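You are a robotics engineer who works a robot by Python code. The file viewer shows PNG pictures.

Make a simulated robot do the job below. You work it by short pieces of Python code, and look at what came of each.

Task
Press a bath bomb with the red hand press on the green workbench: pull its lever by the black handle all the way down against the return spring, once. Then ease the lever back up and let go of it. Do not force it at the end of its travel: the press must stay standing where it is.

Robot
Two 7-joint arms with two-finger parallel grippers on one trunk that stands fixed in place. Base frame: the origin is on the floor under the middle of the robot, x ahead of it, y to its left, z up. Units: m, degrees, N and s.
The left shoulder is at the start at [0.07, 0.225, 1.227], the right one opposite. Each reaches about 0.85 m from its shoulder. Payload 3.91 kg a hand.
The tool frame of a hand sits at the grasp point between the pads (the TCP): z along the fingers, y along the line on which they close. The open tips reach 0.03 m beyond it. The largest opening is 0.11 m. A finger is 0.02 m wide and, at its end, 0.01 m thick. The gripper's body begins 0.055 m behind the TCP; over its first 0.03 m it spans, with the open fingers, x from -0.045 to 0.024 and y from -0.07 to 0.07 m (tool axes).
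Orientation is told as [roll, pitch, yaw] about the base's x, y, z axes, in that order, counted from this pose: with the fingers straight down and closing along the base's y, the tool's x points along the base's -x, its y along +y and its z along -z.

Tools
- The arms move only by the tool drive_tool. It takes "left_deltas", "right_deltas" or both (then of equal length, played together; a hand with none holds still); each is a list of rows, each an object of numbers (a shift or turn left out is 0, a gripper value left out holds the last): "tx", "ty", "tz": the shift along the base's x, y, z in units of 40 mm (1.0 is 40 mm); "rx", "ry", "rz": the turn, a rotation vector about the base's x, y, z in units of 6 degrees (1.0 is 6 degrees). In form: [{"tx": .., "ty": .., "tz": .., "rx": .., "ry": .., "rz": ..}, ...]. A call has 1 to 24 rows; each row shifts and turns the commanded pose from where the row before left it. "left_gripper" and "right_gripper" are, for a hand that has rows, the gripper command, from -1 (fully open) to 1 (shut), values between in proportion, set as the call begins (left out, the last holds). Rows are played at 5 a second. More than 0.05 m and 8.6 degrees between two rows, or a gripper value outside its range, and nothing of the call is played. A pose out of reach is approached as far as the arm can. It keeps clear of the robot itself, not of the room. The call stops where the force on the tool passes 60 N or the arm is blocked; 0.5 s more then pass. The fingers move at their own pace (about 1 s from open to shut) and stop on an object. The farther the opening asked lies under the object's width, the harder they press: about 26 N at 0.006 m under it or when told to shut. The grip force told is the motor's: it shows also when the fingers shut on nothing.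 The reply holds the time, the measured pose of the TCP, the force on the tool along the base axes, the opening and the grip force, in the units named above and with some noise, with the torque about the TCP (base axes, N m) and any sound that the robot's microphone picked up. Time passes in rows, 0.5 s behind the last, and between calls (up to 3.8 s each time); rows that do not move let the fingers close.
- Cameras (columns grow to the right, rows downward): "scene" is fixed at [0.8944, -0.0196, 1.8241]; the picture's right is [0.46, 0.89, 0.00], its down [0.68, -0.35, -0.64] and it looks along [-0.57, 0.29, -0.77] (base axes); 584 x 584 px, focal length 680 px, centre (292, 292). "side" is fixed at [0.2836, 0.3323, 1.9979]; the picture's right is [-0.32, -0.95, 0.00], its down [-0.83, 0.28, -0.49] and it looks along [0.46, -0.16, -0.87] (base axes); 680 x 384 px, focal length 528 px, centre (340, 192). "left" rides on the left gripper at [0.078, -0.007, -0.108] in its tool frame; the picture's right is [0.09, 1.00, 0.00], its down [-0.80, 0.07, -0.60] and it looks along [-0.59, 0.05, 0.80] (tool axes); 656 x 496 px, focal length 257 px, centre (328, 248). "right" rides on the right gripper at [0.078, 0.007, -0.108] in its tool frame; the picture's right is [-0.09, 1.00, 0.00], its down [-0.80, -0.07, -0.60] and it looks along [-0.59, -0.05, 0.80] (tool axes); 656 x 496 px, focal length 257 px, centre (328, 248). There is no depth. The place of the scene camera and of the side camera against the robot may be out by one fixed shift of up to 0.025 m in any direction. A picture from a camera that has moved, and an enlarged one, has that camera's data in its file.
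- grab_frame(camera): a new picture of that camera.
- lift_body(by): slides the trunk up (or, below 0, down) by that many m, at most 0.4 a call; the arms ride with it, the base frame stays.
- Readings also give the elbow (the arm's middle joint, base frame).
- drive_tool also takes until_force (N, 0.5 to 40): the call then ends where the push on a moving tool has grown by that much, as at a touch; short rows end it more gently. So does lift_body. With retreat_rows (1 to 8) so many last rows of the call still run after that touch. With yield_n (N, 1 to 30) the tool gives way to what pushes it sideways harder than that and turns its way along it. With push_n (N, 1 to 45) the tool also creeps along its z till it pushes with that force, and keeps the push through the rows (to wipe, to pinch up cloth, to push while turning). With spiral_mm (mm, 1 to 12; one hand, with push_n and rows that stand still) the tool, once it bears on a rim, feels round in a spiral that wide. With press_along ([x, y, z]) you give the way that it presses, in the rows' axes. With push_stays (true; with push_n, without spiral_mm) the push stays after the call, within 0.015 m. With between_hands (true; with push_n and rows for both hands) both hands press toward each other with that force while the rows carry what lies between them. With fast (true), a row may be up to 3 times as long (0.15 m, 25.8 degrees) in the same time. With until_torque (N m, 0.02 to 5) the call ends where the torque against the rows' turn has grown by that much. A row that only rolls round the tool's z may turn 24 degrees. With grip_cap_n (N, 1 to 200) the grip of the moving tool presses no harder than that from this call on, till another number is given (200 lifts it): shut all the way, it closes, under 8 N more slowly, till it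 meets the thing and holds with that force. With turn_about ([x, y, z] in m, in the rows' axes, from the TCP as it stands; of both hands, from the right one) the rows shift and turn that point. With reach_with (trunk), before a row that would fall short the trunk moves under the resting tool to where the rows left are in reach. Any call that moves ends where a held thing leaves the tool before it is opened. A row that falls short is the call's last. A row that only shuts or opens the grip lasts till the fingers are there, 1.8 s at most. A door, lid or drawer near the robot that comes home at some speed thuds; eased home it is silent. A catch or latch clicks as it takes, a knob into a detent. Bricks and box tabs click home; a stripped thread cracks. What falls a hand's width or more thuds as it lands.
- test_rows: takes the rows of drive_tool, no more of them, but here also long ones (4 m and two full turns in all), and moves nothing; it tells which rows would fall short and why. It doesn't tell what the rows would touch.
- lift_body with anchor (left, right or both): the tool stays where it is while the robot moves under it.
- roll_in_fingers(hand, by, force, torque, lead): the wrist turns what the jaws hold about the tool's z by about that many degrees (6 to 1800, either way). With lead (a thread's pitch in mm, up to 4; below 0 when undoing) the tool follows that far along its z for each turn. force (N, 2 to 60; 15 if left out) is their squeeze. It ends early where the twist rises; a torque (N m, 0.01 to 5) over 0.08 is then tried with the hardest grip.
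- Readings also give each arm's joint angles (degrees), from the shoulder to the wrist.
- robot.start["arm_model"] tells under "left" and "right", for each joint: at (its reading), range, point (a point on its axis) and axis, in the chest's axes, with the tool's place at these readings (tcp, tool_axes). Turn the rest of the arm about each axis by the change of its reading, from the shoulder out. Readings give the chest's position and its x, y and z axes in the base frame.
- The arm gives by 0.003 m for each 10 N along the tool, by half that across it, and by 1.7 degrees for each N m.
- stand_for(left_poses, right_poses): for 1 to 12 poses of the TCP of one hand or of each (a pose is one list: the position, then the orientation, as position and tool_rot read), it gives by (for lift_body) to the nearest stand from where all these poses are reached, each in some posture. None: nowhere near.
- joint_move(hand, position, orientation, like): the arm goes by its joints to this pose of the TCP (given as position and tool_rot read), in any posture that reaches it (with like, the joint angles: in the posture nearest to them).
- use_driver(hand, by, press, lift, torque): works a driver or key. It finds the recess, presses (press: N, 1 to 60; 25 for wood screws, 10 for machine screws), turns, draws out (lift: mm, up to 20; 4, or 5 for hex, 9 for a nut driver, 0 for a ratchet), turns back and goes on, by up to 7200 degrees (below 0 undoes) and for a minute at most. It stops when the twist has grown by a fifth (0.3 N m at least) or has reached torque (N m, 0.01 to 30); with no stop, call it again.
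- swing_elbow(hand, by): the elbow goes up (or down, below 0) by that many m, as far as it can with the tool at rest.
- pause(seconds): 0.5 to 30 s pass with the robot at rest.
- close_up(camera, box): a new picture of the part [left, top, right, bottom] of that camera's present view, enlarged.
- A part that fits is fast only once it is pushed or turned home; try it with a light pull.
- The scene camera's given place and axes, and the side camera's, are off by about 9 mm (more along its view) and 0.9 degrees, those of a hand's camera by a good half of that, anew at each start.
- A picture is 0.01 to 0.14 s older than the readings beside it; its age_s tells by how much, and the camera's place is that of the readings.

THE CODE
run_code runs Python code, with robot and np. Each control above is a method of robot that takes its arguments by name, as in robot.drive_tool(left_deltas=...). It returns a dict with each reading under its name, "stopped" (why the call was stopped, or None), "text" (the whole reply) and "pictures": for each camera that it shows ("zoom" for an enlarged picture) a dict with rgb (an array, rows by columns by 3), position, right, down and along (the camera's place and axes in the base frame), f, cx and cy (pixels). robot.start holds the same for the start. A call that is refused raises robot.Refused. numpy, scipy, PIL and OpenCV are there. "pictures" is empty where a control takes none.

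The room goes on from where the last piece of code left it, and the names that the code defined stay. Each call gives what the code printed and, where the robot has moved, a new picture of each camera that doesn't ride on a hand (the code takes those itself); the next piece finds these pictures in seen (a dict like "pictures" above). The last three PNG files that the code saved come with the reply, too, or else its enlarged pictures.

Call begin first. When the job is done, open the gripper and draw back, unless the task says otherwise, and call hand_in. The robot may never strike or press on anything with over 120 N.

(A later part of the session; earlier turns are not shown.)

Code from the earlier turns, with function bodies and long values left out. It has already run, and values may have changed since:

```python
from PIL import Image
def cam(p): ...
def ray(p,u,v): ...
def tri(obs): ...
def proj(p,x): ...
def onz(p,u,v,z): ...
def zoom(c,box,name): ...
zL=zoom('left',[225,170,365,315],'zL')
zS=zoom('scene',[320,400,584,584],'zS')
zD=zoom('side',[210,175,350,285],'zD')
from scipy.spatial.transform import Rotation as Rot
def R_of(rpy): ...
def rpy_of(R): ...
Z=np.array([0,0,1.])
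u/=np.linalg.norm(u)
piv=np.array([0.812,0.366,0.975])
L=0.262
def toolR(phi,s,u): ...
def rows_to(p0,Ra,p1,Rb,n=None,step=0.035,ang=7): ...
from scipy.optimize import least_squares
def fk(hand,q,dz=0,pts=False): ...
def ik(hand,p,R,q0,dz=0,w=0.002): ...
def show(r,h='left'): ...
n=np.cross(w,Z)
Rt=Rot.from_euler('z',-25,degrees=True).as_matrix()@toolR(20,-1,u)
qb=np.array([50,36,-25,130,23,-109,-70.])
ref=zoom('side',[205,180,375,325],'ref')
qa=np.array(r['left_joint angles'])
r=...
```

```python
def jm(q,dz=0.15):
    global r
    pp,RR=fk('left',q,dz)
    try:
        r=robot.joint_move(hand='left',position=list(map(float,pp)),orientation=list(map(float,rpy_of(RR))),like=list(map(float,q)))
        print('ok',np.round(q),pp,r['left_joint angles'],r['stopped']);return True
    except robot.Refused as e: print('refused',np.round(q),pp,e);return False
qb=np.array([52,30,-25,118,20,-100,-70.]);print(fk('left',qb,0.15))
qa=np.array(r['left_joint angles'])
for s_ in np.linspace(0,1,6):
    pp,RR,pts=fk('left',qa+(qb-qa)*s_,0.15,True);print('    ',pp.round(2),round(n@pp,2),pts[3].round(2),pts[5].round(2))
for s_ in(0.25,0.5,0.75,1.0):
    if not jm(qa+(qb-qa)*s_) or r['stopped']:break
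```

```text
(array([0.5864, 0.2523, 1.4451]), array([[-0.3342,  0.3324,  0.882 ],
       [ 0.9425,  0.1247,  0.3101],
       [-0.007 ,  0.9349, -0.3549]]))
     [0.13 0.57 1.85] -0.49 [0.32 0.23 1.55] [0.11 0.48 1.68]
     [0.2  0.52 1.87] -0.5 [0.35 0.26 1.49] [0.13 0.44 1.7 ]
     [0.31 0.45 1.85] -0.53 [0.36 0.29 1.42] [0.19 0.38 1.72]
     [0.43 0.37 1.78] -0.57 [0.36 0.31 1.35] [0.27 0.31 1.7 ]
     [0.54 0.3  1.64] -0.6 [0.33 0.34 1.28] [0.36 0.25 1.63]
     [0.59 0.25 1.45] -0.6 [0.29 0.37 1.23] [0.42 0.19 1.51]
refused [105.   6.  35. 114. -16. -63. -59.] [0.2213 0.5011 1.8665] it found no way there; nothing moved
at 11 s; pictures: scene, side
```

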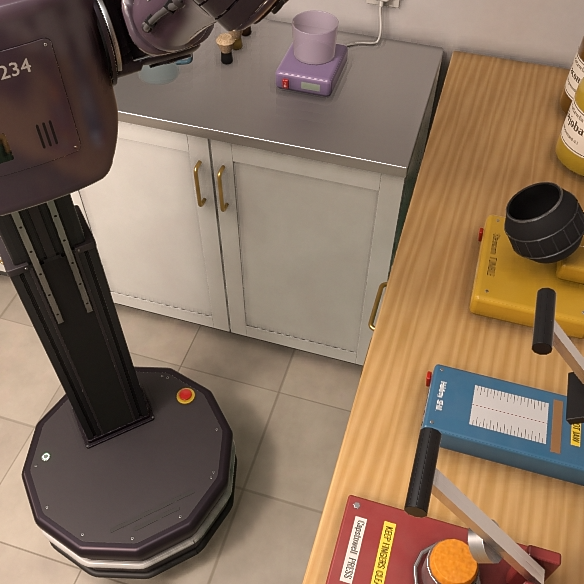

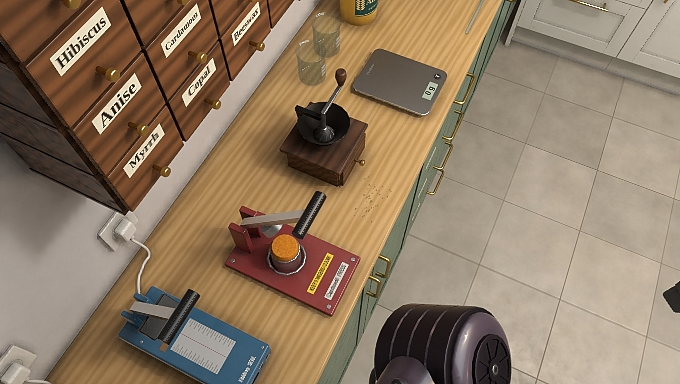

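```python
g=robot.grab_frame(camera='left');p=g['pictures']['left'];Image.fromarray(p['rgb']).save('left.png')
print({k:v for k,v in p.items() if k!='rgb'},proj(p,[0.2836,0.3323,1.9979]))
print(R_of(r['left_tool_rot']))
for qb_ in([52,30,-25,118,20,-100,-70.],[60,20,0,90,0,-70,-50.]):
    pp,RR=fk('left',qb_,0.15)
    rows=rows_to(r['left_position'],R_of(r['left_tool_rot']),pp,RR,n=20)
    print(pp,RR[:,2],robot.test_rows(left_deltas=rows)['text'])
```

```text
{'position': array([0.1817, 0.5689, 1.7236]), 'right': array([-0.6696,  0.6764, -0.3067]), 'down': array([-0.6352, -0.7356, -0.2355]), 'along': array([-0.3849,  0.0371,  0.9222]), 'f': 257.1, 'cx': 328.0, 'cy': 248.0, 'age_s': 0.049} [-63.8666 304.0943]
[[ 0.6785 -0.7313  0.0693]
 [ 0.6261  0.625   0.4663]
 [-0.3843 -0.273   0.8819]]
[0.5864 0.2523 1.4451] [ 0.882   0.3101 -0.3549] every row is in reach
[0.698  0.394  1.5279] [ 0.9357  0.3215 -0.1453] every row is in reach
at 11 s; pictures: scene, side, left.png
```

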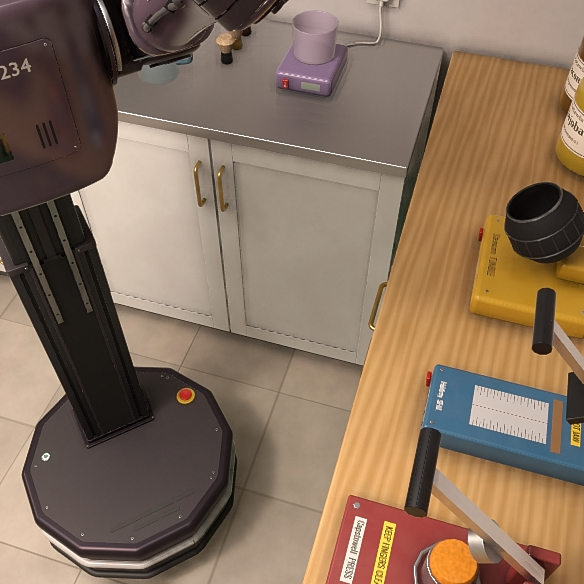

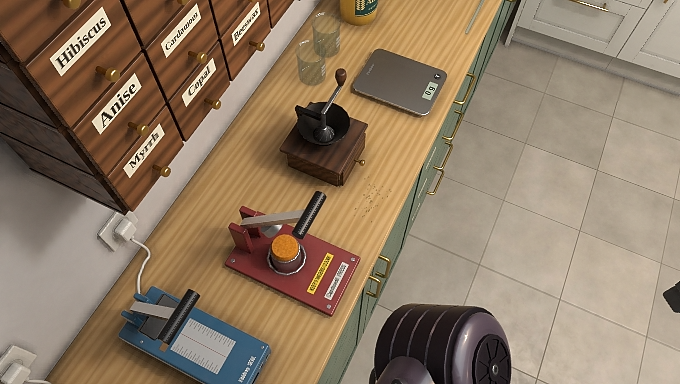

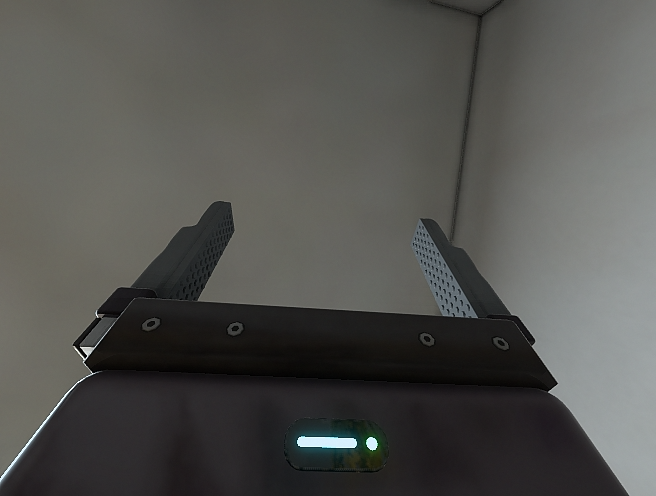

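```python
def cur(): return np.array(r['left_position']),R_of(r['left_tool_rot'])
pp=np.array([0.56,0.23,1.42]);RR=fk('left',[52,30,-25,118,20,-100,-70.],0.15)[1]
rows=rows_to(*cur(),pp,RR,n=24)
print(robot.test_rows(left_deltas=rows)['text'])
r=robot.drive_tool(left_deltas=rows[:12]);show(r)
if not r['stopped']:
    r=robot.drive_tool(left_deltas=rows[12:]);show(r)
```

```text
left hand would fall short: row 14, 16 (row 14: joint 4, 5 at its end (1 is at the shoulder); short by 0.02 m and 3.0 degrees; another posture of the arm reaches the last pose; with reach_with the robot looks for a place from which the rows are in reach)
{'stopped': None, 'clock': 15.5, 'left_position': [0.3468, 0.4028, 1.6343], 'left_tool_rot': [126.7, -31.1, -95.0], 'left_ft_force': [-0.5, 0.1, -0.5], 'left_moment': [-0.01, -0.01, 0.01], 'left_grip_width': 0.11, 'left_gripper_force': 0.0, 'left_joint angles': [34.0, 52.8, 53.9, 143.8, -72.6, -41.4, 42.4], 'left_elbow': [0.1751, 0.4727, 1.2448], "left joints allow a turn about the tool's z of": [210.0, -130.0], 'chest position': [0.0032, 0.0031, 1.3768]}
{'stopped': None, 'clock': 16.3, 'left_position': [0.3712, 0.3863, 1.6116], 'left_tool_rot': [119.2, -29.0, -90.6], 'left_ft_force': [0.5, 0.1, -0.3], 'left_moment': [0.04, -0.01, -0.02], 'left_grip_width': 0.11, 'left_gripper_force': 0.1, 'left_joint angles': [42.8, 51.4, 44.2, 144.0, -84.0, -44.7, 45.7], 'left_elbow': [0.2018, 0.4688, 1.2556], 'left hand out of reach, approached as far as the arm can': 'row 2 (row 2: joint 4, 5 at its end (1 is at the shoulder); short by 0.019 m and 3.0 degrees)', "left joints allow a turn about the tool's z of": [220.0, -120.0], 'chest position': [0.003, 0.0033, 1.3773]}
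at 16 s; pictures: scene, side
```

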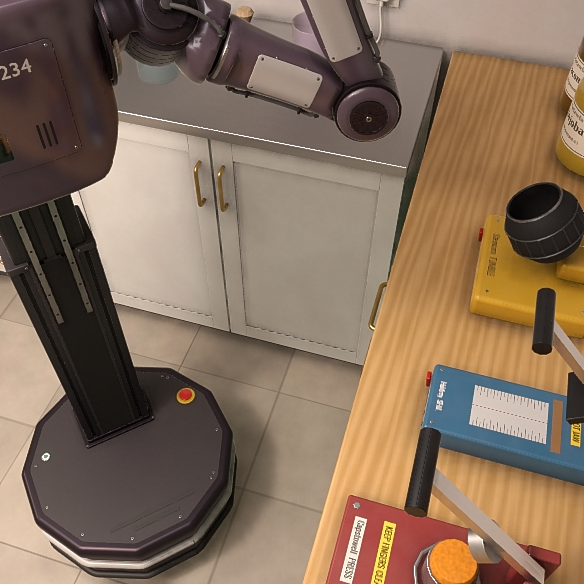

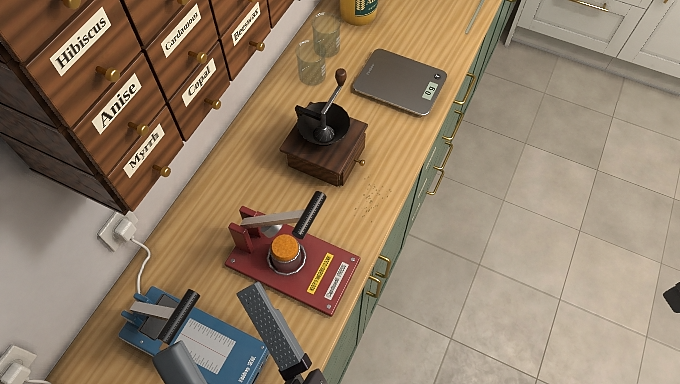

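```python
qb=np.array([52,30,-25,118,10,-100,-60.]);print(fk('left',qb,0.15))
qa=np.array(r['left_joint angles'])
for s_ in np.linspace(0,1,6):
    pp,RR,pts=fk('left',qa+(qb-qa)*s_,0.15,True);print('    ',pp.round(2),round(n@pp,2),pts[3].round(2),pts[5].round(2))
jm(qb);show(r)
```

```text
(array([0.5877, 0.2457, 1.4422]), array([[-0.3591,  0.3202,  0.8767],
       [ 0.9333,  0.1231,  0.3374],
       [ 0.0001,  0.9393, -0.343 ]]))
     [0.37 0.38 1.61] -0.53 [0.2  0.47 1.26] [0.2  0.34 1.53]
     [0.41 0.37 1.63] -0.55 [0.22 0.45 1.25] [0.25 0.32 1.55]
     [0.46 0.36 1.62] -0.58 [0.24 0.43 1.24] [0.29 0.3  1.55]
     [0.52 0.34 1.59] -0.6 [0.26 0.41 1.24] [0.34 0.27 1.55]
     [0.56 0.3  1.52] -0.61 [0.27 0.39 1.23] [0.39 0.23 1.53]
     [0.59 0.25 1.44] -0.59 [0.29 0.37 1.23] [0.42 0.18 1.51]
ok [  52.   30.  -25.  118.   10. -100.  -60.] [0.5877 0.2457 1.4422] [51.7, 29.2, -23.8, 118.9, 6.0, -100.9, -57.2] None
{'stopped': None, 'clock': 19.7, 'left_position': [0.5879, 0.2454, 1.4422], 'left_tool_rot': [69.9, -0.2, -68.8], 'left_ft_force': [1.0, 0.3, 0.5], 'left_moment': [0.03, 0.0, -0.02], 'left_grip_width': 0.11, 'left_gripper_force': 0.1, 'left_joint angles': [51.7, 29.2, -23.8, 118.9, 6.0, -100.9, -57.2], 'left_elbow': [0.2903, 0.3643, 1.2259], 'chest position': [0.0055, 0.0004, 1.3768]}
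at 20 s; pictures: scene, side
```

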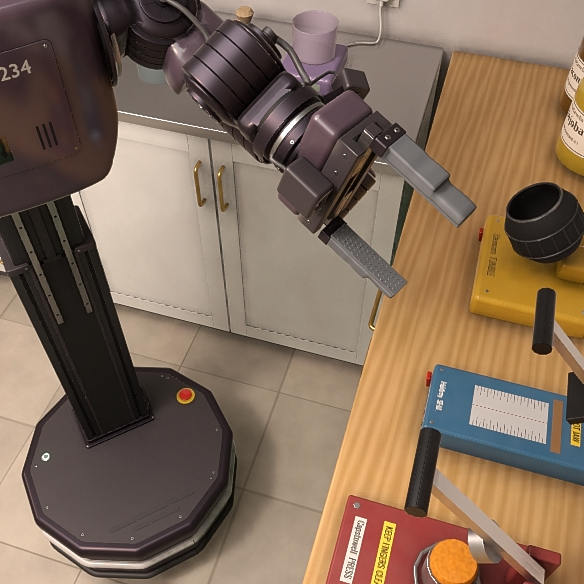

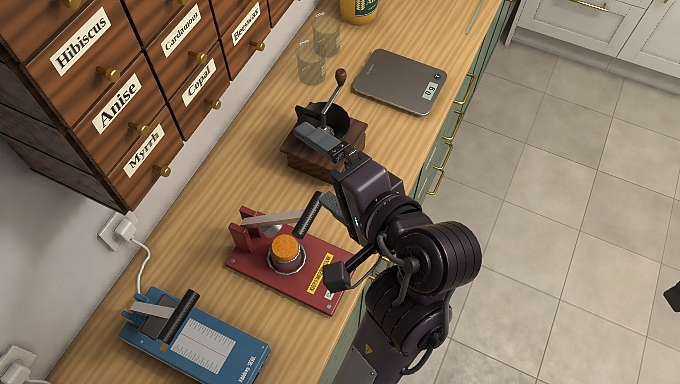

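```python
r=robot.lift_body(by=0.03)
def go(p,R,step=0.03,ang=6,**kw):
    global r
    rows=rows_to(*cur(),p,R,step=step,ang=ang)
    t=robot.test_rows(left_deltas=rows)['text']
    if 'every row' not in t: print('NOT MOVED',t);return False
    r=robot.drive_tool(left_deltas=rows,**kw);show(r);return True
def grab(name):
    p=robot.grab_frame(camera='left')['pictures']['left'];Image.fromarray(p['rgb']).save(name+'.png');return p
u=np.array([-0.714,-0.700,0]);u/=np.linalg.norm(u);a=np.cross(Z,u)
go([0.63,0.30,1.31],toolR(42,-1,u))
robot.pause(seconds=0.5)
V1=grab('V1')
```

```text
{'stopped': None, 'clock': 22.5, 'left_position': [0.6304, 0.3011, 1.3088], 'left_tool_rot': [48.3, 0.1, -45.8], 'left_ft_force': [-0.3, 0.5, 0.5], 'left_moment': [0.06, 0.01, -0.02], 'left_grip_width': 0.11, 'left_gripper_force': 0.2, 'left_joint angles': [47.4, 31.2, -31.0, 100.6, 11.1, -107.3, -41.3], 'left_elbow': [0.2755, 0.3717, 1.2422], "left joints allow a turn about the tool's z of": [180.0, 0.0], 'chest position': [0.0059, 0.0007, 1.4063]}
at 23 s; pictures: scene, side, V1.png
```

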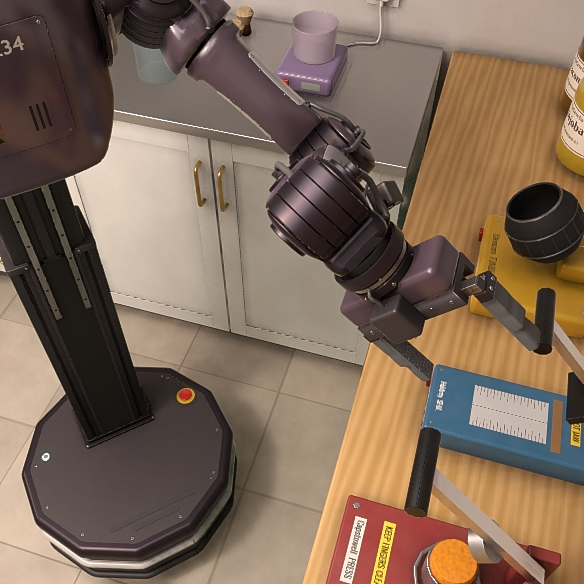

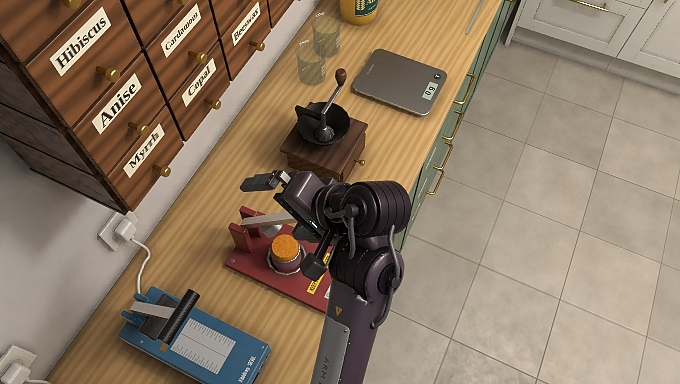

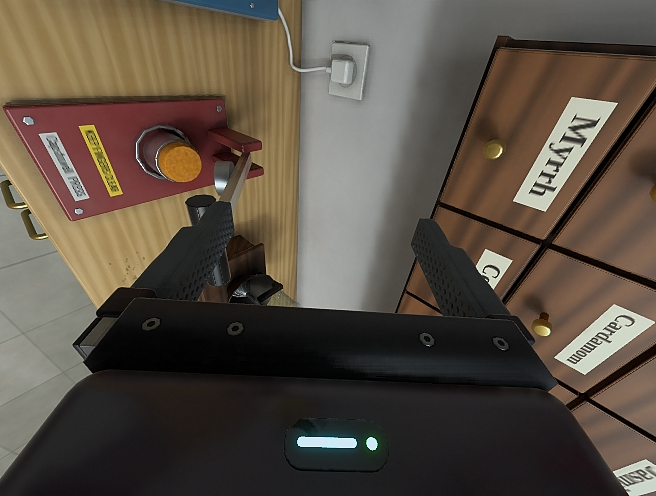

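```python
A1=zoom('left',[0,70,280,280],'A1')
go([0.555,0.255,1.18],toolR(40,-1,u))
robot.pause(seconds=0.5)
V2=grab('V2')
```

```text
A1 (496, 656, 3) {'position': array([0.5132, 0.2977, 1.3751]), 'right': array([0.414 , 0.5246, 0.7439]), 'down': array([ 0.276 , -0.8511,  0.4466]), 'along': array([ 0.8674,  0.0205, -0.4971]), 'f': 602.3, 'cx': 768.5, 'cy': 419.0, 'age_s': 0.027}
NOT MOVED left hand would fall short: row 4, 5, 6 (row 4: the arm would meet the robot's body; short by 0.026 m and 0.0 degrees; another posture of the arm reaches the last pose; with reach_with the robot looks for a place from which the rows are in reach)
at 23 s; pictures: scene, side, A1.png, V2.png
```

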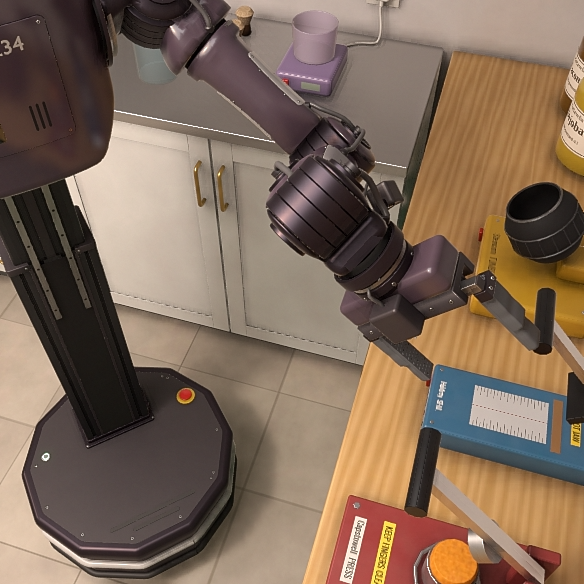

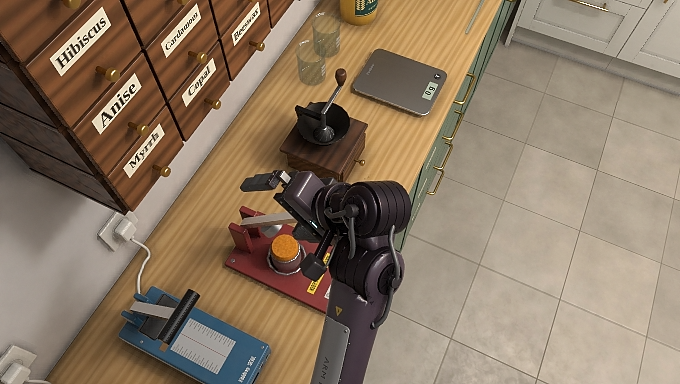

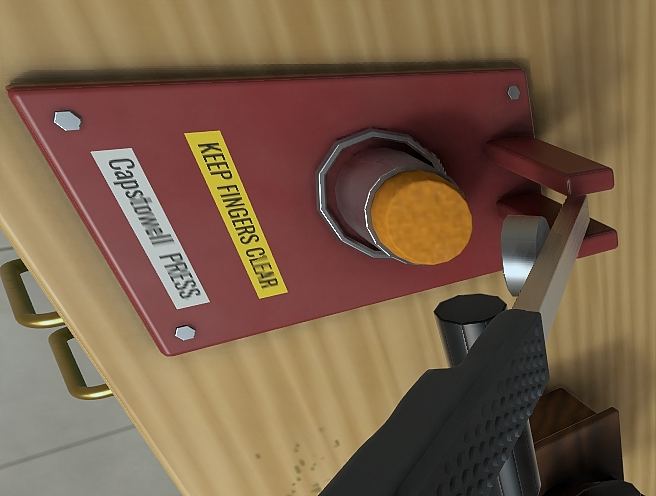

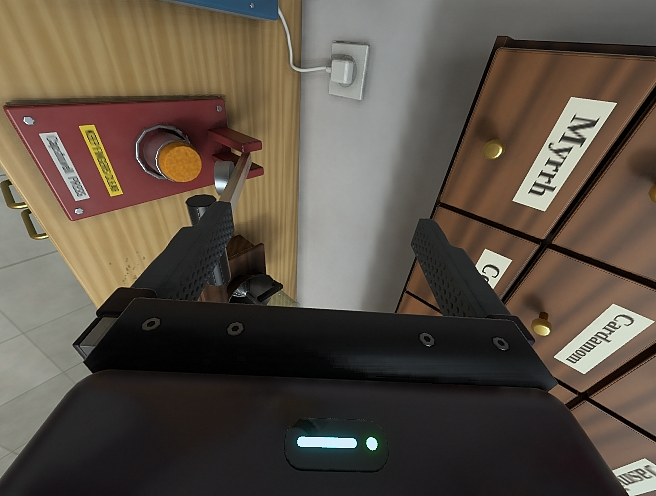

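```python
def arcp(th,piv,L,off=0,back=0,dl=0):
    t=np.radians(th);ph=np.radians(th+dl)
    return piv+L*(np.cos(t)*u+np.sin(t)*Z)+off*a+back*(np.cos(ph)*u+np.sin(ph)*Z)
for dl in(10,20,30):
  for off in(-0.027,0.027):
    poses=[(arcp(48,piv,L,off,0.065,dl),toolR(48+dl,-1,u))]+[(arcp(th,piv,L,off),toolR(th+dl,-1,u)) for th in(48,40,32,24,16,8,0,-8,0,8,16,24,32,40,48)]
    rows=[];pp,RR=cur()
    for i,(p_,R_) in enumerate(poses):
        rows+=rows_to(pp,RR,p_,R_,n=4 if i==0 else 1);pp,RR=p_,R_
    print(dl,off,robot.test_rows(left_deltas=rows)['text'])
for p_,ph in[([0.60,0.26,1.2],40),([0.60,0.22,1.15],30),([0.60,0.2,1.1],25),([0.58,0.27,1.08],20),([0.62,0.33,1.1],30)]:
    print(p_,ph,robot.test_rows(left_deltas=rows_to(*cur(),p_,toolR(ph,-1,u)))['text'])
```

```text
10 -0.027 every row is in reach
10 0.027 every row is in reach
20 -0.027 every row is in reach
20 0.027 every row is in reach
30 -0.027 every row is in reach
30 0.027 every row is in reach
[0.6, 0.26, 1.2] 40 left hand would fall short: row 4 (row 4: the arm would meet the robot's body; short by 0.017 m and 0.0 degrees; another posture of the arm reaches the last pose; with reach_with the robot looks for a place from which the rows are in reach)
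[0.6, 0.22, 1.15] 30 left hand would fall short: row 3, 4, 5, 6 (row 3: the arm would meet the robot's body; short by 0.01 m and 1.0 degrees; another posture of the arm reaches the last pose; with reach_with the robot looks for a place from which the rows are in reach)
[0.6, 0.2, 1.1] 25 left hand would fall short: row 3, 4, 5, 6, 7 (row 3: the arm would meet the robot's body; short by 0.021 m and 1.0 degrees; another posture of the arm reaches the last pose; with reach_with the robot looks for a place from which the rows are in reach)
[0.58, 0.27, 1.08] 20 left hand would fall short: row 4, 5, 6, 7 (row 4: the arm would meet the robot's body; short by 0.011 m and 1.0 degrees; another posture of the arm reaches the last pose; with reach_with the robot looks for a place from which the rows are in reach)
[0.62, 0.33, 1.1] 30 every row is in reach
at 23 s; pictures: scene, side
```

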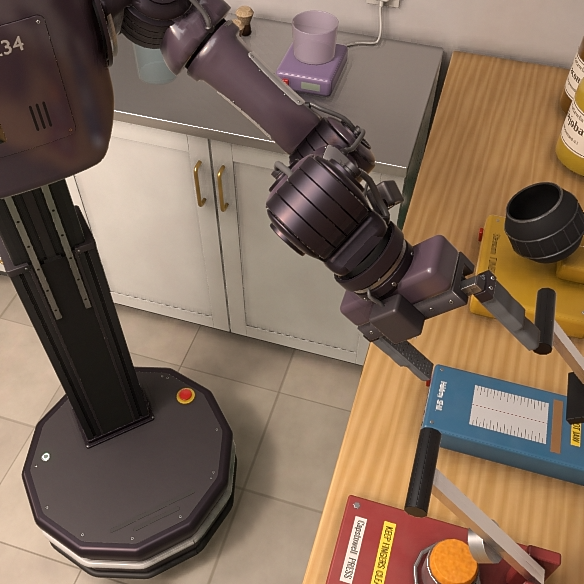

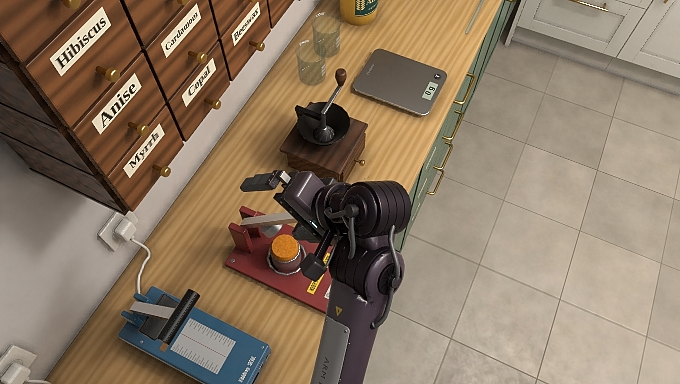

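```python
def B(aa,uu,z): return aa*a+uu*u+z*Z
go(B(0.175,-0.665,1.30),toolR(35,-1,u))
go(B(0.175,-0.665,1.15),toolR(32,-1,u))
robot.pause(seconds=0.5)
V2=grab('V2')
```

```text
{'stopped': None, 'clock': 25.0, 'left_position': [0.5938, 0.3413, 1.2994], 'left_tool_rot': [54.8, -0.1, -45.3], 'left_ft_force': [-0.6, -0.5, -0.1], 'left_moment': [0.01, 0.02, -0.03], 'left_grip_width': 0.11, 'left_gripper_force': 0.1, 'left_joint angles': [39.4, 42.5, -31.2, 110.7, 16.7, -103.2, -41.3], 'left_elbow': [0.2305, 0.422, 1.2417], "left joints allow a turn about the tool's z of": [180.0, 0.0], 'chest position': [0.0048, 0.001, 1.4061]}
{'stopped': None, 'clock': 27.1, 'left_position': [0.5997, 0.34, 1.1515], 'left_tool_rot': [57.9, 0.3, -45.7], 'left_ft_force': [-0.2, 0.3, -0.3], 'left_moment': [0.02, 0.02, 0.01], 'left_grip_width': 0.11, 'left_gripper_force': 0.0, 'left_joint angles': [35.0, 49.7, -51.7, 103.9, 20.0, -87.0, -21.7], 'left_elbow': [0.1982, 0.4429, 1.2444], "left joints allow a turn about the tool's z of": [240.0, -250.0], 'chest position': [0.0051, 0.001, 1.4061]}
at 28 s; pictures: scene, side, V2.png
```

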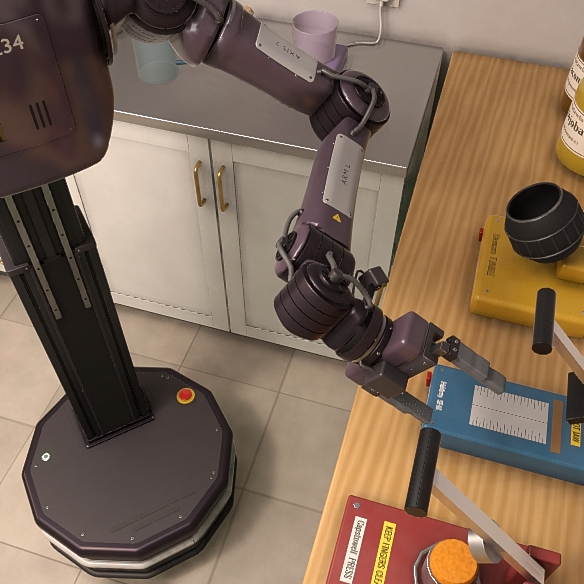

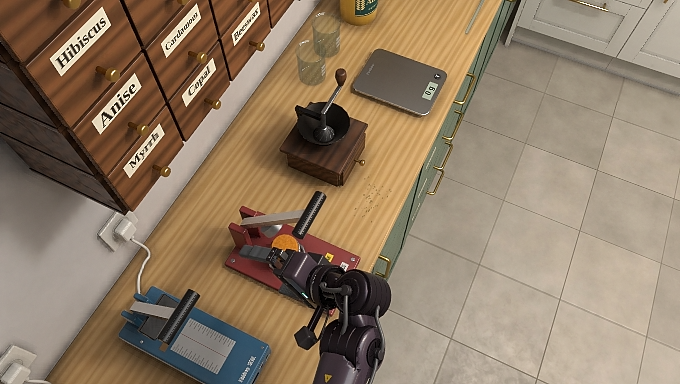

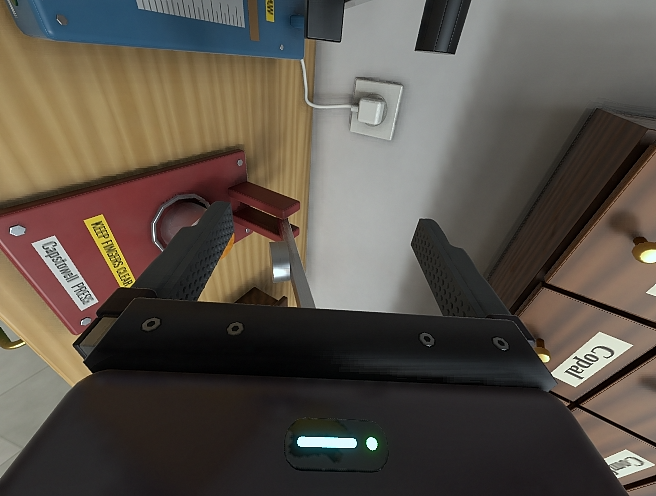

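```python
A2=zoom('left',[0,110,330,350],'A2')
go(B(0.17,-0.665,1.16),Rot.from_euler('z',-28,degrees=True).as_matrix()@toolR(38,-1,u))
robot.pause(seconds=0.5)
V3=grab('V3')
```

```text
A2 (496, 656, 3) {'position': array([0.4785, 0.3286, 1.2028]), 'right': array([0.321 , 0.4317, 0.8429]), 'down': array([ 0.2279, -0.8992,  0.3737]), 'along': array([ 0.9193,  0.0722, -0.387 ]), 'f': 511.0, 'cx': 652.0, 'cy': 283.8, 'age_s': 0.052}
{'stopped': None, 'clock': 29.2, 'left_position': [0.5922, 0.3432, 1.1601], 'left_tool_rot': [52.0, -0.1, -73.6], 'left_ft_force': [-0.1, -0.3, -0.7], 'left_moment': [-0.01, 0.02, -0.01], 'left_grip_width': 0.11, 'left_gripper_force': 0.1, 'left_joint angles': [6.5, 23.3, 4.4, 111.9, -19.3, -67.7, -48.8], 'left_elbow': [0.1203, 0.3474, 1.1364], "left joints allow a turn about the tool's z of": [200.0, -120.0], 'chest position': [0.0045, 0.0008, 1.4061]}
at 30 s; pictures: scene, side, A2.png, V3.png
```

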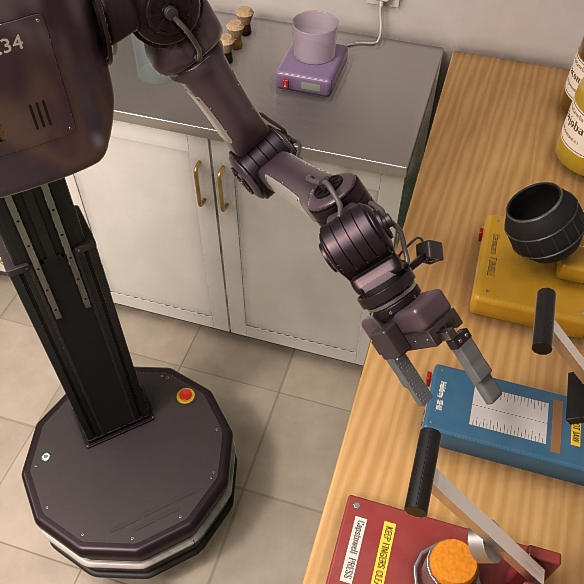

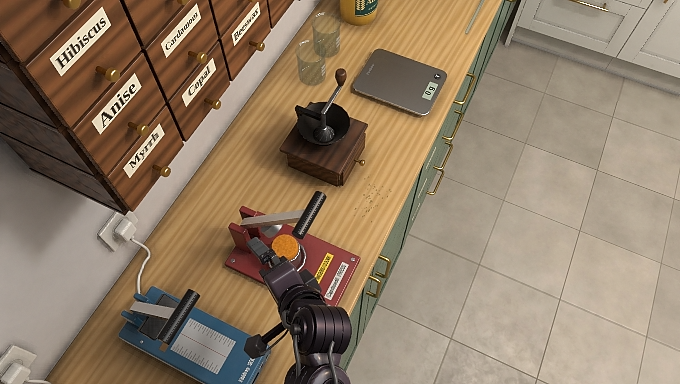

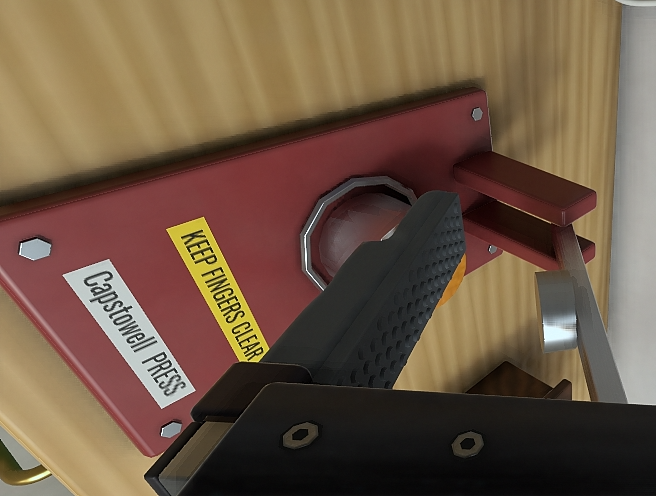

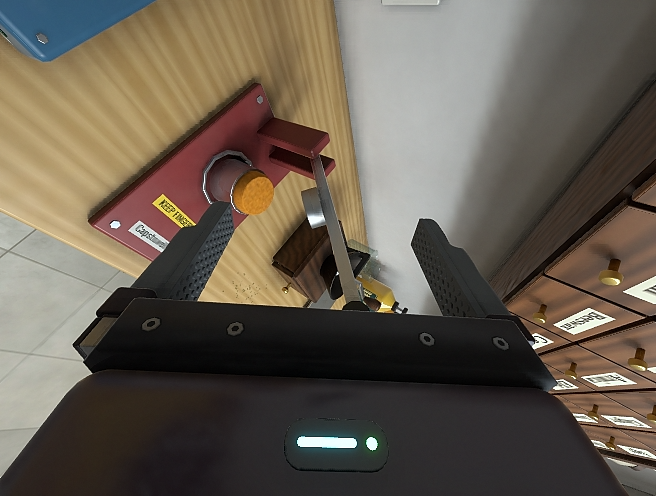

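```python
A3=zoom('left',[80,75,400,317],'A3')
A3p=zoom('left',[240,100,372,200],'A3p')
go(B(0.18,-0.675,1.25),Rot.from_euler('z',-28,degrees=True).as_matrix()@toolR(50,-1,u))
robot.pause(seconds=0.5)
V4=grab('V4')
```

```text
A3 (496, 656, 3) {'position': array([0.4857, 0.392 , 1.2212]), 'right': array([0.562 , 0.2601, 0.7852]), 'down': array([-0.1819, -0.8872,  0.4241]), 'along': array([ 0.8069, -0.3811, -0.4513]), 'f': 526.9, 'cx': 508.4, 'cy': 354.6, 'age_s': 0.044}
A3p (496, 656, 3) {'position': array([0.4857, 0.392 , 1.2212]), 'right': array([0.562 , 0.2601, 0.7852]), 'down': array([-0.1819, -0.8872,  0.4241]), 'along': array([ 0.8069, -0.3811, -0.4513]), 'f': 1275.1, 'cx': 437.1, 'cy': 734.1, 'age_s': 0.044}
{'stopped': None, 'clock': 31.5, 'left_position': [0.609, 0.3441, 1.25], 'left_tool_rot': [39.8, -0.2, -73.5], 'left_ft_force': [0.0, 1.0, -0.3], 'left_moment': [0.03, -0.01, -0.01], 'left_grip_width': 0.11, 'left_gripper_force': 0.0, 'left_joint angles': [30.4, 3.7, 17.8, 105.8, -34.4, -97.0, -59.9], 'left_elbow': [0.2395, 0.2484, 1.1581], "left joints allow a turn about the tool's z of": [140.0, -50.0], 'chest position': [0.0054, 0.0008, 1.4065]}
at 32 s; pictures: scene, side, A3.png, A3p.png, V4.png
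```

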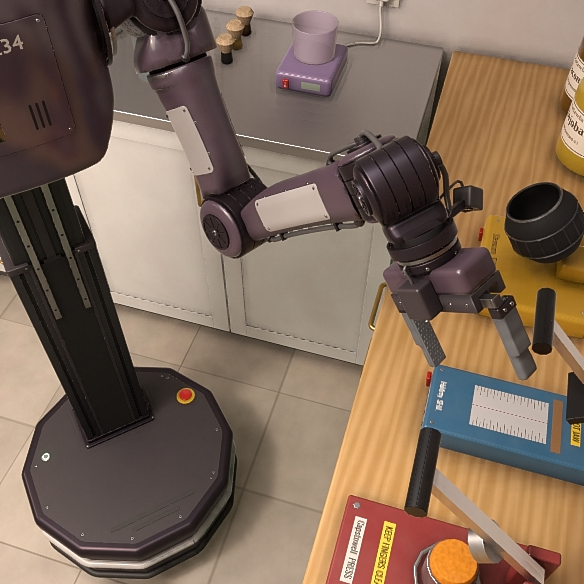

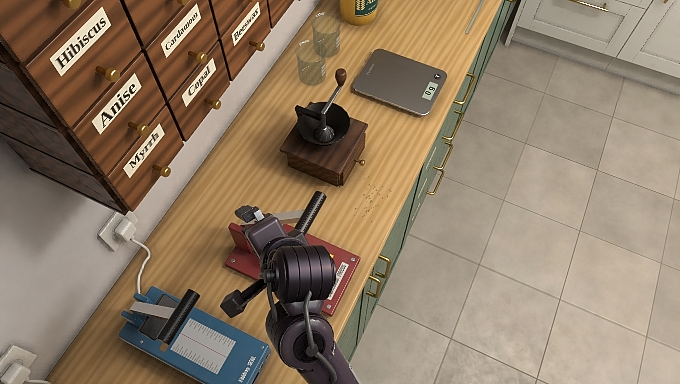

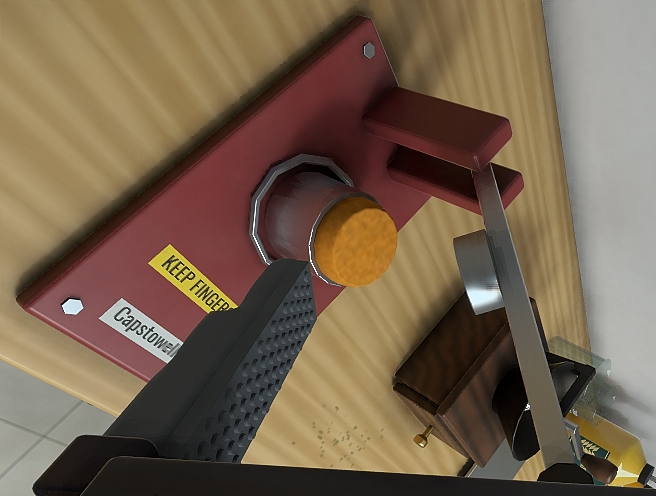

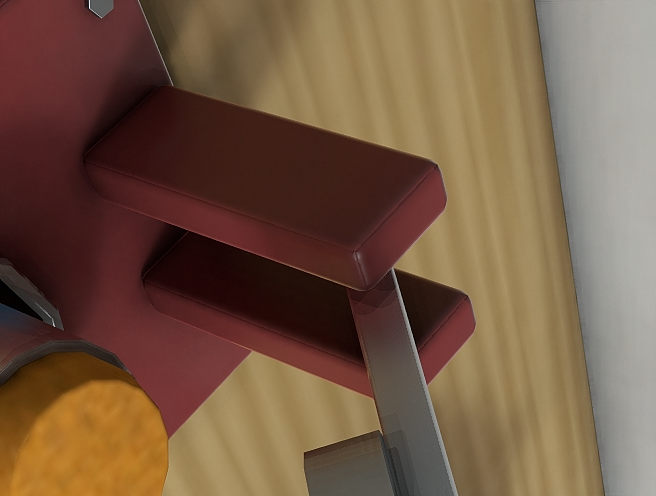

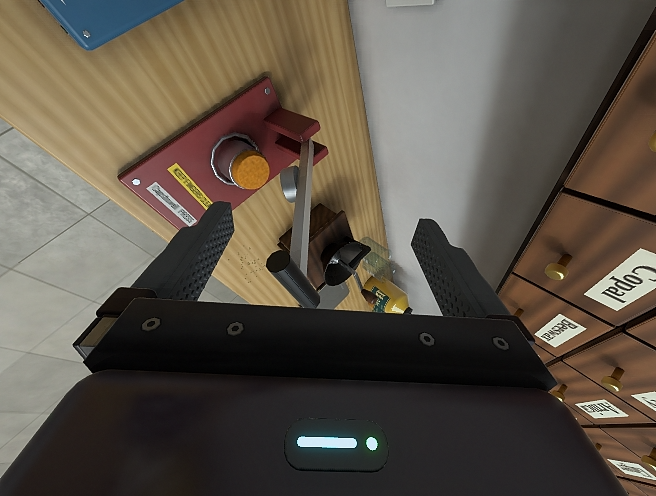

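```python
A4=zoom('left',[70,65,400,315],'A4')
go(B(0.215,-0.675,1.28),toolR(52,-1,u))
go(B(0.26,-0.645,1.26),toolR(58,-1,u))
robot.pause(seconds=0.5)
V5=grab('V5')
A5=zoom('left',[50,70,390,327],'A5')
```

```text
A4 (496, 656, 3) {'position': array([0.5142, 0.3966, 1.3272]), 'right': array([0.7057, 0.3046, 0.6396]), 'down': array([-0.0844, -0.8602,  0.5028]), 'along': array([ 0.7034, -0.4088, -0.5814]), 'f': 510.0, 'cx': 512.5, 'cy': 363.1, 'age_s': 0.037}
{'stopped': None, 'clock': 34.5, 'left_position': [0.6336, 0.3184, 1.279], 'left_tool_rot': [38.3, 0.4, -45.5], 'left_ft_force': [-0.4, -0.1, 0.0], 'left_moment': [-0.01, -0.01, 0.03], 'left_grip_width': 0.11, 'left_gripper_force': 0.0, 'left_joint angles': [42.3, 20.4, -12.5, 95.5, -10.7, -108.4, -34.5], 'left_elbow': [0.2763, 0.3251, 1.2109], "left joints allow a turn about the tool's z of": [170.0, 0.0], 'chest position': [0.0058, 0.0009, 1.4067]}
{'stopped': None, 'clock': 35.5, 'left_position': [0.6411, 0.2668, 1.2602], 'left_tool_rot': [31.9, -0.1, -45.7], 'left_ft_force': [0.4, 0.7, -0.3], 'left_moment': [-0.02, 0.05, 0.04], 'left_grip_width': 0.11, 'left_gripper_force': 0.1, 'left_joint angles': [45.4, 16.1, -19.0, 90.2, 0.3, -111.0, -38.7], 'left_elbow': [0.2894, 0.3011, 1.2157], "left joints allow a turn about the tool's z of": [160.0, 0.0], 'chest position': [0.0059, 0.0017, 1.4071]}
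A5 (496, 656, 3) {'position': array([0.5419, 0.2777, 1.3483]), 'right': array([0.5449, 0.6533, 0.5258]), 'down': array([ 0.3763, -0.7508,  0.5429]), 'along': array([ 0.7494, -0.098 , -0.6548]), 'f': 496.0, 'cx': 536.4, 'cy': 343.5, 'age_s': 0.053}
at 36 s; pictures: scene, side, A4.png, V5.png, A5.png
```

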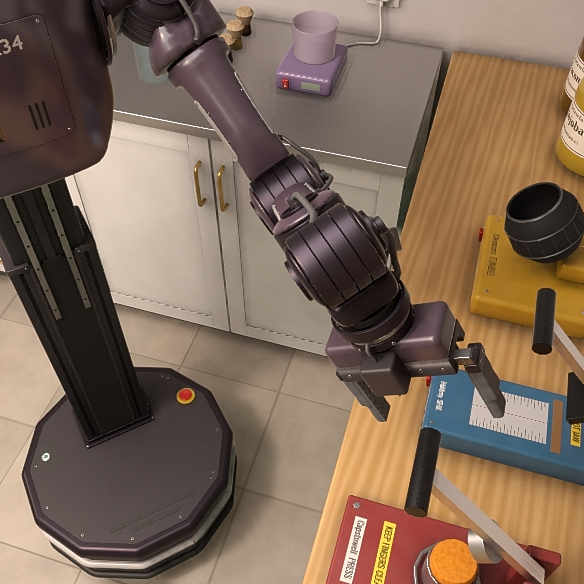

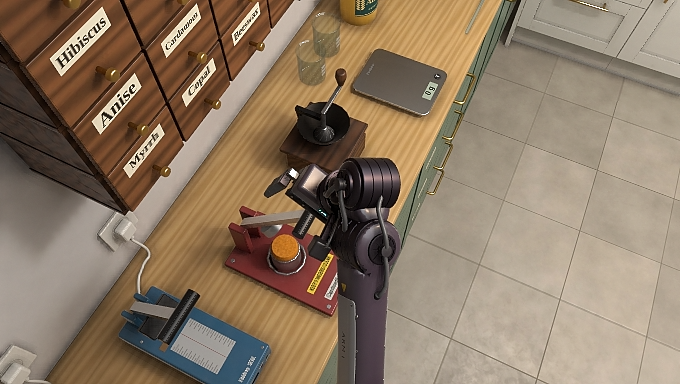

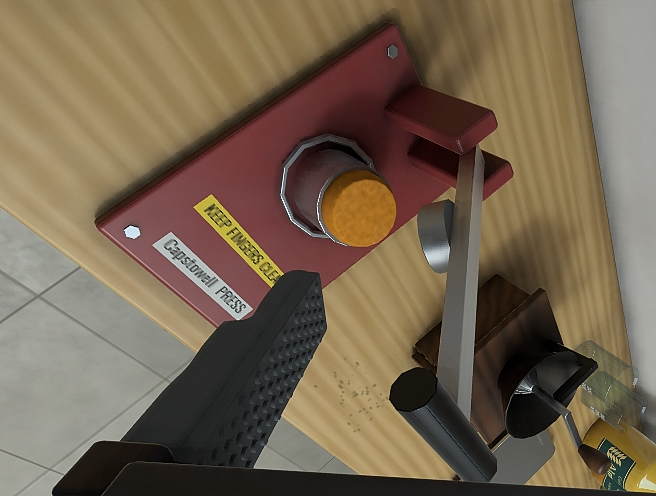

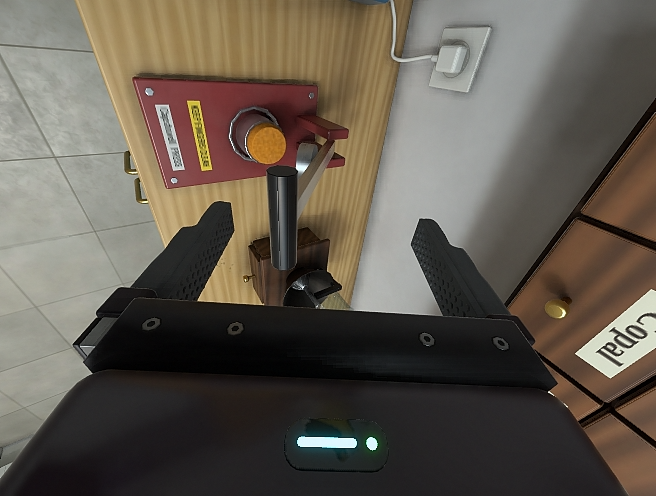

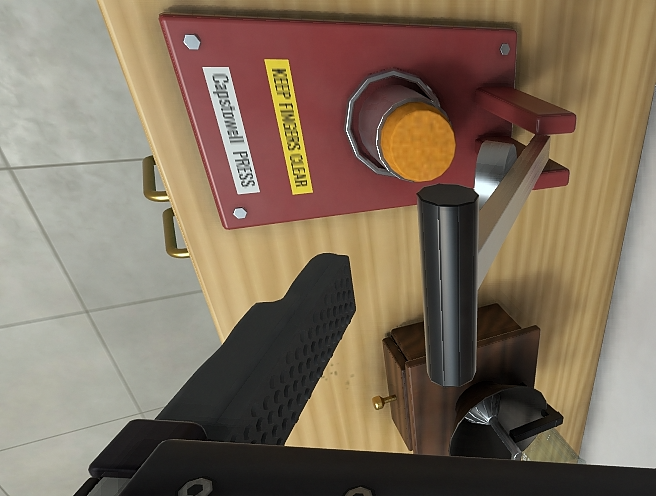

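```python
VW=dict(A1=(A1,0),A2=(A2,0),A3=(A3,0),A3p=(A3p,0),A4=(A4,0),A5=(A5,0),zL=(zL,0),zS=(zS,1),zD=(zD,2),ref=(ref,2))
O={'boltF':dict(A1=(67,120),A2=(35,248),A3=(72,306),A4=(133,232),A5=(191,42),zL=(273,74),zS=(82,410),ref=(442,335)),
'boltF2':dict(A1=(184,332),A2=(171,429),A5=(240,213),zL=(169,162),ref=(506,210)),
'boltR':dict(A1=(514,92),A2=(477,114),A3=(369,49),A4=(393,51),A5=(505,49),zL=(469,269),zD=(174,298),ref=(188,213)),
'hA':dict(A1=(470,308),A4=(413,389),A5=(447,195),zL=(263,378),zD=(402,210),ref=(360,147)),
'hB':dict(zS=(212,424),A5=(451,376),A4=(480,466),zD=(484,67)),
'bomb':dict(A1=(428,222),A3=(367,245),A4=(363,212),A5=(421,144),zL=(331,268),zS=(297,529),zD=(357,249)),
'c1':dict(A1=(184,132),A2=(165,229),A3=(148,262),A4=(193,207),A5=(264,59),zS=(143,445),ref=(402,303),zL=(305,118)),
'c2':dict(A1=(219,131),A2=(203,216),A3=(170,244),A4=(211,194),A5=(288,59),zS=(168,451),ref=(385,296),zL=(318,132)),
'c3':dict(A1=(259,299),A5=(293,194),ref=(456,200),zL=(219,189)),
'pTf':dict(A3p=(357,252),A1=(569,175),A2=(561,210),A4=(460,140),A5=(541,117),zD=(211,198),zL=(437,380)),
}
del O['pTf']
names=list(O)
def corr(p,c):
    M=np.c_[p['right'],p['down'],p['along']];M2=M@Rot.from_rotvec(c[3:]).as_matrix()
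    q=dict(p);q['position']=np.array(p['position'])+M@c[:3];q['right'],q['down'],q['along']=M2.T;return q
X0=np.array([tri([(VW[v][0],*uv) for v,uv in O[k].items()])[0] for k in names])
vn=list(VW)
def res(x):
    C=x[:18].reshape(3,6);D=x[18:18+6*len(vn)].reshape(-1,6);X=x[18+6*len(vn):].reshape(-1,3);out=[]
    cams={v:corr(corr(VW[v][0],C[VW[v][1]]),D[i]) for i,v in enumerate(vn)}
    for k,xx in zip(names,X):
        for v,uv in O[k].items(): out+=list((proj(cams[v],xx)-uv)/(1.0 if k not in('hB','bomb') else 2.5))
    out+=list(C[0,:3]/0.003)+list(C[0,3:]/0.006)
    for j in(1,2): out+=list(C[j,:3]/0.012)+list(C[j,3:]/0.012)
    for i,v in enumerate(vn): out+=list(D[i,:3]/(0.0006 if VW[v][1]==0 else 1e-5))+list(D[i,3:]/(0.002 if VW[v][1]==0 else 1e-5))
    return np.array(out)
sol=least_squares(res,np.r_[np.zeros(18+6*len(vn)),X0.ravel()],x_scale=0.01)
C=sol.x[:18].reshape(3,6);D=sol.x[18:18+6*len(vn)].reshape(-1,6);X=dict(zip(names,sol.x[18+6*len(vn):].reshape(-1,3)))
print(np.sqrt(np.mean(sol.fun**2)),np.abs(sol.fun).max());print(C)
for k in names:print(k,X[k],'bench',np.array([a@X[k],u@X[k],X[k][2]]))
CAM={v:corr(corr(VW[v][0],C[VW[v][1]]),D[i]) for i,v in enumerate(vn)}
d=X['boltF']-X['boltR'];print(d/np.linalg.norm(d),np.linalg.norm(d));d=X['boltF2']-X['boltF'];print(d/np.linalg.norm(d),np.linalg.norm(d));d=X['hB']-X['hA'];print(d/np.linalg.norm(d),np.linalg.norm(d))
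```

```text
0.4310815308235752 1.4310127678897098
[[ 0.0025 -0.0034  0.0009  0.0028  0.0055 -0.0051]
 [ 0.0016 -0.0053  0.0052  0.007   0.0085  0.0019]
 [-0.005   0.0172 -0.0084  0.0034  0.0077  0.0033]]
boltF [0.5907 0.2505 0.9009] bench [ 0.2346 -0.5972  0.9009]
boltF2 [0.6748 0.1661 0.9012] bench [ 0.3538 -0.5981  0.9012]
boltR [0.7601 0.4194 0.8997] bench [ 0.2327 -0.8364  0.8997]
hA [0.6459 0.2844 1.1729] bench [ 0.249  -0.6603  1.1729]
hB [0.7106 0.2204 1.1721] bench [ 0.3401 -0.6617  1.1721]
bomb [0.7263 0.3035 0.963 ] bench [ 0.2917 -0.731   0.963 ]
c1 [0.6273 0.2731 0.8991] bench [ 0.2441 -0.6391  0.8991]
c2 [0.6382 0.2843 0.9001] bench [ 0.2437 -0.6547  0.9001]
c3 [0.6968 0.2033 0.9022] bench [ 0.3426 -0.6399  0.9022]
[-0.7084 -0.7058  0.005 ] 0.23917727259677332
[ 0.7057 -0.7085  0.0026] 0.11920080519449786
[ 0.7108 -0.7033 -0.0082] 0.0910450561747987
at 36 s; pictures: none, as the robot has not moved
```

```python
import cv2
u=np.array([-0.7086,-0.7056,0]);u/=np.linalg.norm(u);a=np.cross(Z,u)
for k in names:print(k,np.array([a@X[k],u@X[k],X[k][2]]))
ac=(a@X['boltF']+a@X['boltF2'])/2;print(ac,(a@X['hA']+a@X['hB'])/2)
def projN(p,P):
    q=P-np.array(p['position']);z=q@np.array(p['along'])
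    return p['cx']+p['f']*(q@np.array(p['right']))/z,p['cy']+p['f']*(q@np.array(p['down']))/z
def rect(p,aa,u0,u1,z0,z1,s=4000,g=0.01):
    U,ZZ=np.meshgrid(np.arange(u0,u1,1/s),np.arange(z1,z0,-1/s))
    P=aa*a+U[...,None]*u+ZZ[...,None]*Z
    x,y=projN(p,P);im=cv2.remap(p['rgb'],(x-0.5).astype('f4'),(y-0.5).astype('f4'),cv2.INTER_CUBIC)
    im=(255*(im/255.)**0.7).astype('u1').copy()
    for uu in np.arange(np.ceil(u0/g)*g,u1,g):
        for zz in np.arange(np.ceil(z0/g)*g,z1,g):
            cv2.circle(im,(int((uu-u0)*s),int((z1-zz)*s)),1,(0,255,0),-1)
    return im
def ona(p,x,y,aa):
    o,d=ray(p,x,y);q=o+d*(aa-a@o)/(a@d);return np.array([u@q,q[2]])
def bt(obs):
    x,e=tri([(CAM[v],*uv) for v,uv in obs.items()]);return np.array([a@x-ac,u@x,x[2]]),e
print('post top front outer',bt(dict(A3p=(357,252),A1=(569,175),A2=(561,210),A4=(460,140),A5=(541,117),zL=(409,347+0))))
print('post top front outer',bt(dict(A3p=(357,252),A1=(569,175),A2=(561,210),A4=(460,140),A5=(541,117))))
print('post top rear outer',bt(dict(A3p=(438,164),A1=(611,169),A2=(595,191),A4=(493,112),A5=(575,114),zD=(161,184))))
for v in['A4','A1','zD','zL']:
    pass
ims=[cv2.resize(VW[v][0]['rgb'][y0:y0+120,x0:x0+160],None,fx=4,fy=4,interpolation=cv2.INTER_CUBIC) for v,x0,y0 in[('A4',400,90),('A1',480,140),('zD',150,100),('zL',330,300)]]
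im=np.vstack([np.hstack(ims[:2]),np.hstack(ims[2:])]);Image.fromarray((255*(im/255.)**0.7).astype('u1')).save('crop.png')
```

```text
boltF [ 0.2393 -0.5954  0.9009]
boltF2 [ 0.3585 -0.5954  0.9012]
boltR [ 0.2392 -0.8345  0.8997]
hA [ 0.2542 -0.6584  1.1729]
hB [ 0.3452 -0.659   1.1721]
bomb [ 0.2974 -0.7288  0.963 ]
c1 [ 0.2491 -0.6372  0.8991]
c2 [ 0.2488 -0.6528  0.9001]
c3 [ 0.3476 -0.6372  0.9022]
0.2988561376908827 0.29968863018923736
post top front outer (array([-0.0275, -0.8054,  1.007 ]), [0.0002, 0.0029, 0.0027, 0.0023, 0.0027, 0.0071])
post top front outer (array([-0.0277, -0.8075,  1.0056]), [0.0016, 0.0018, 0.0025, 0.0017, 0.0015])
post top rear outer (array([-0.0293, -0.8406,  1.0069]), [0.0009, 0.0001, 0.0012, 0.0011, 0.0003, 0.0007])
at 36 s; pictures: crop.png
```

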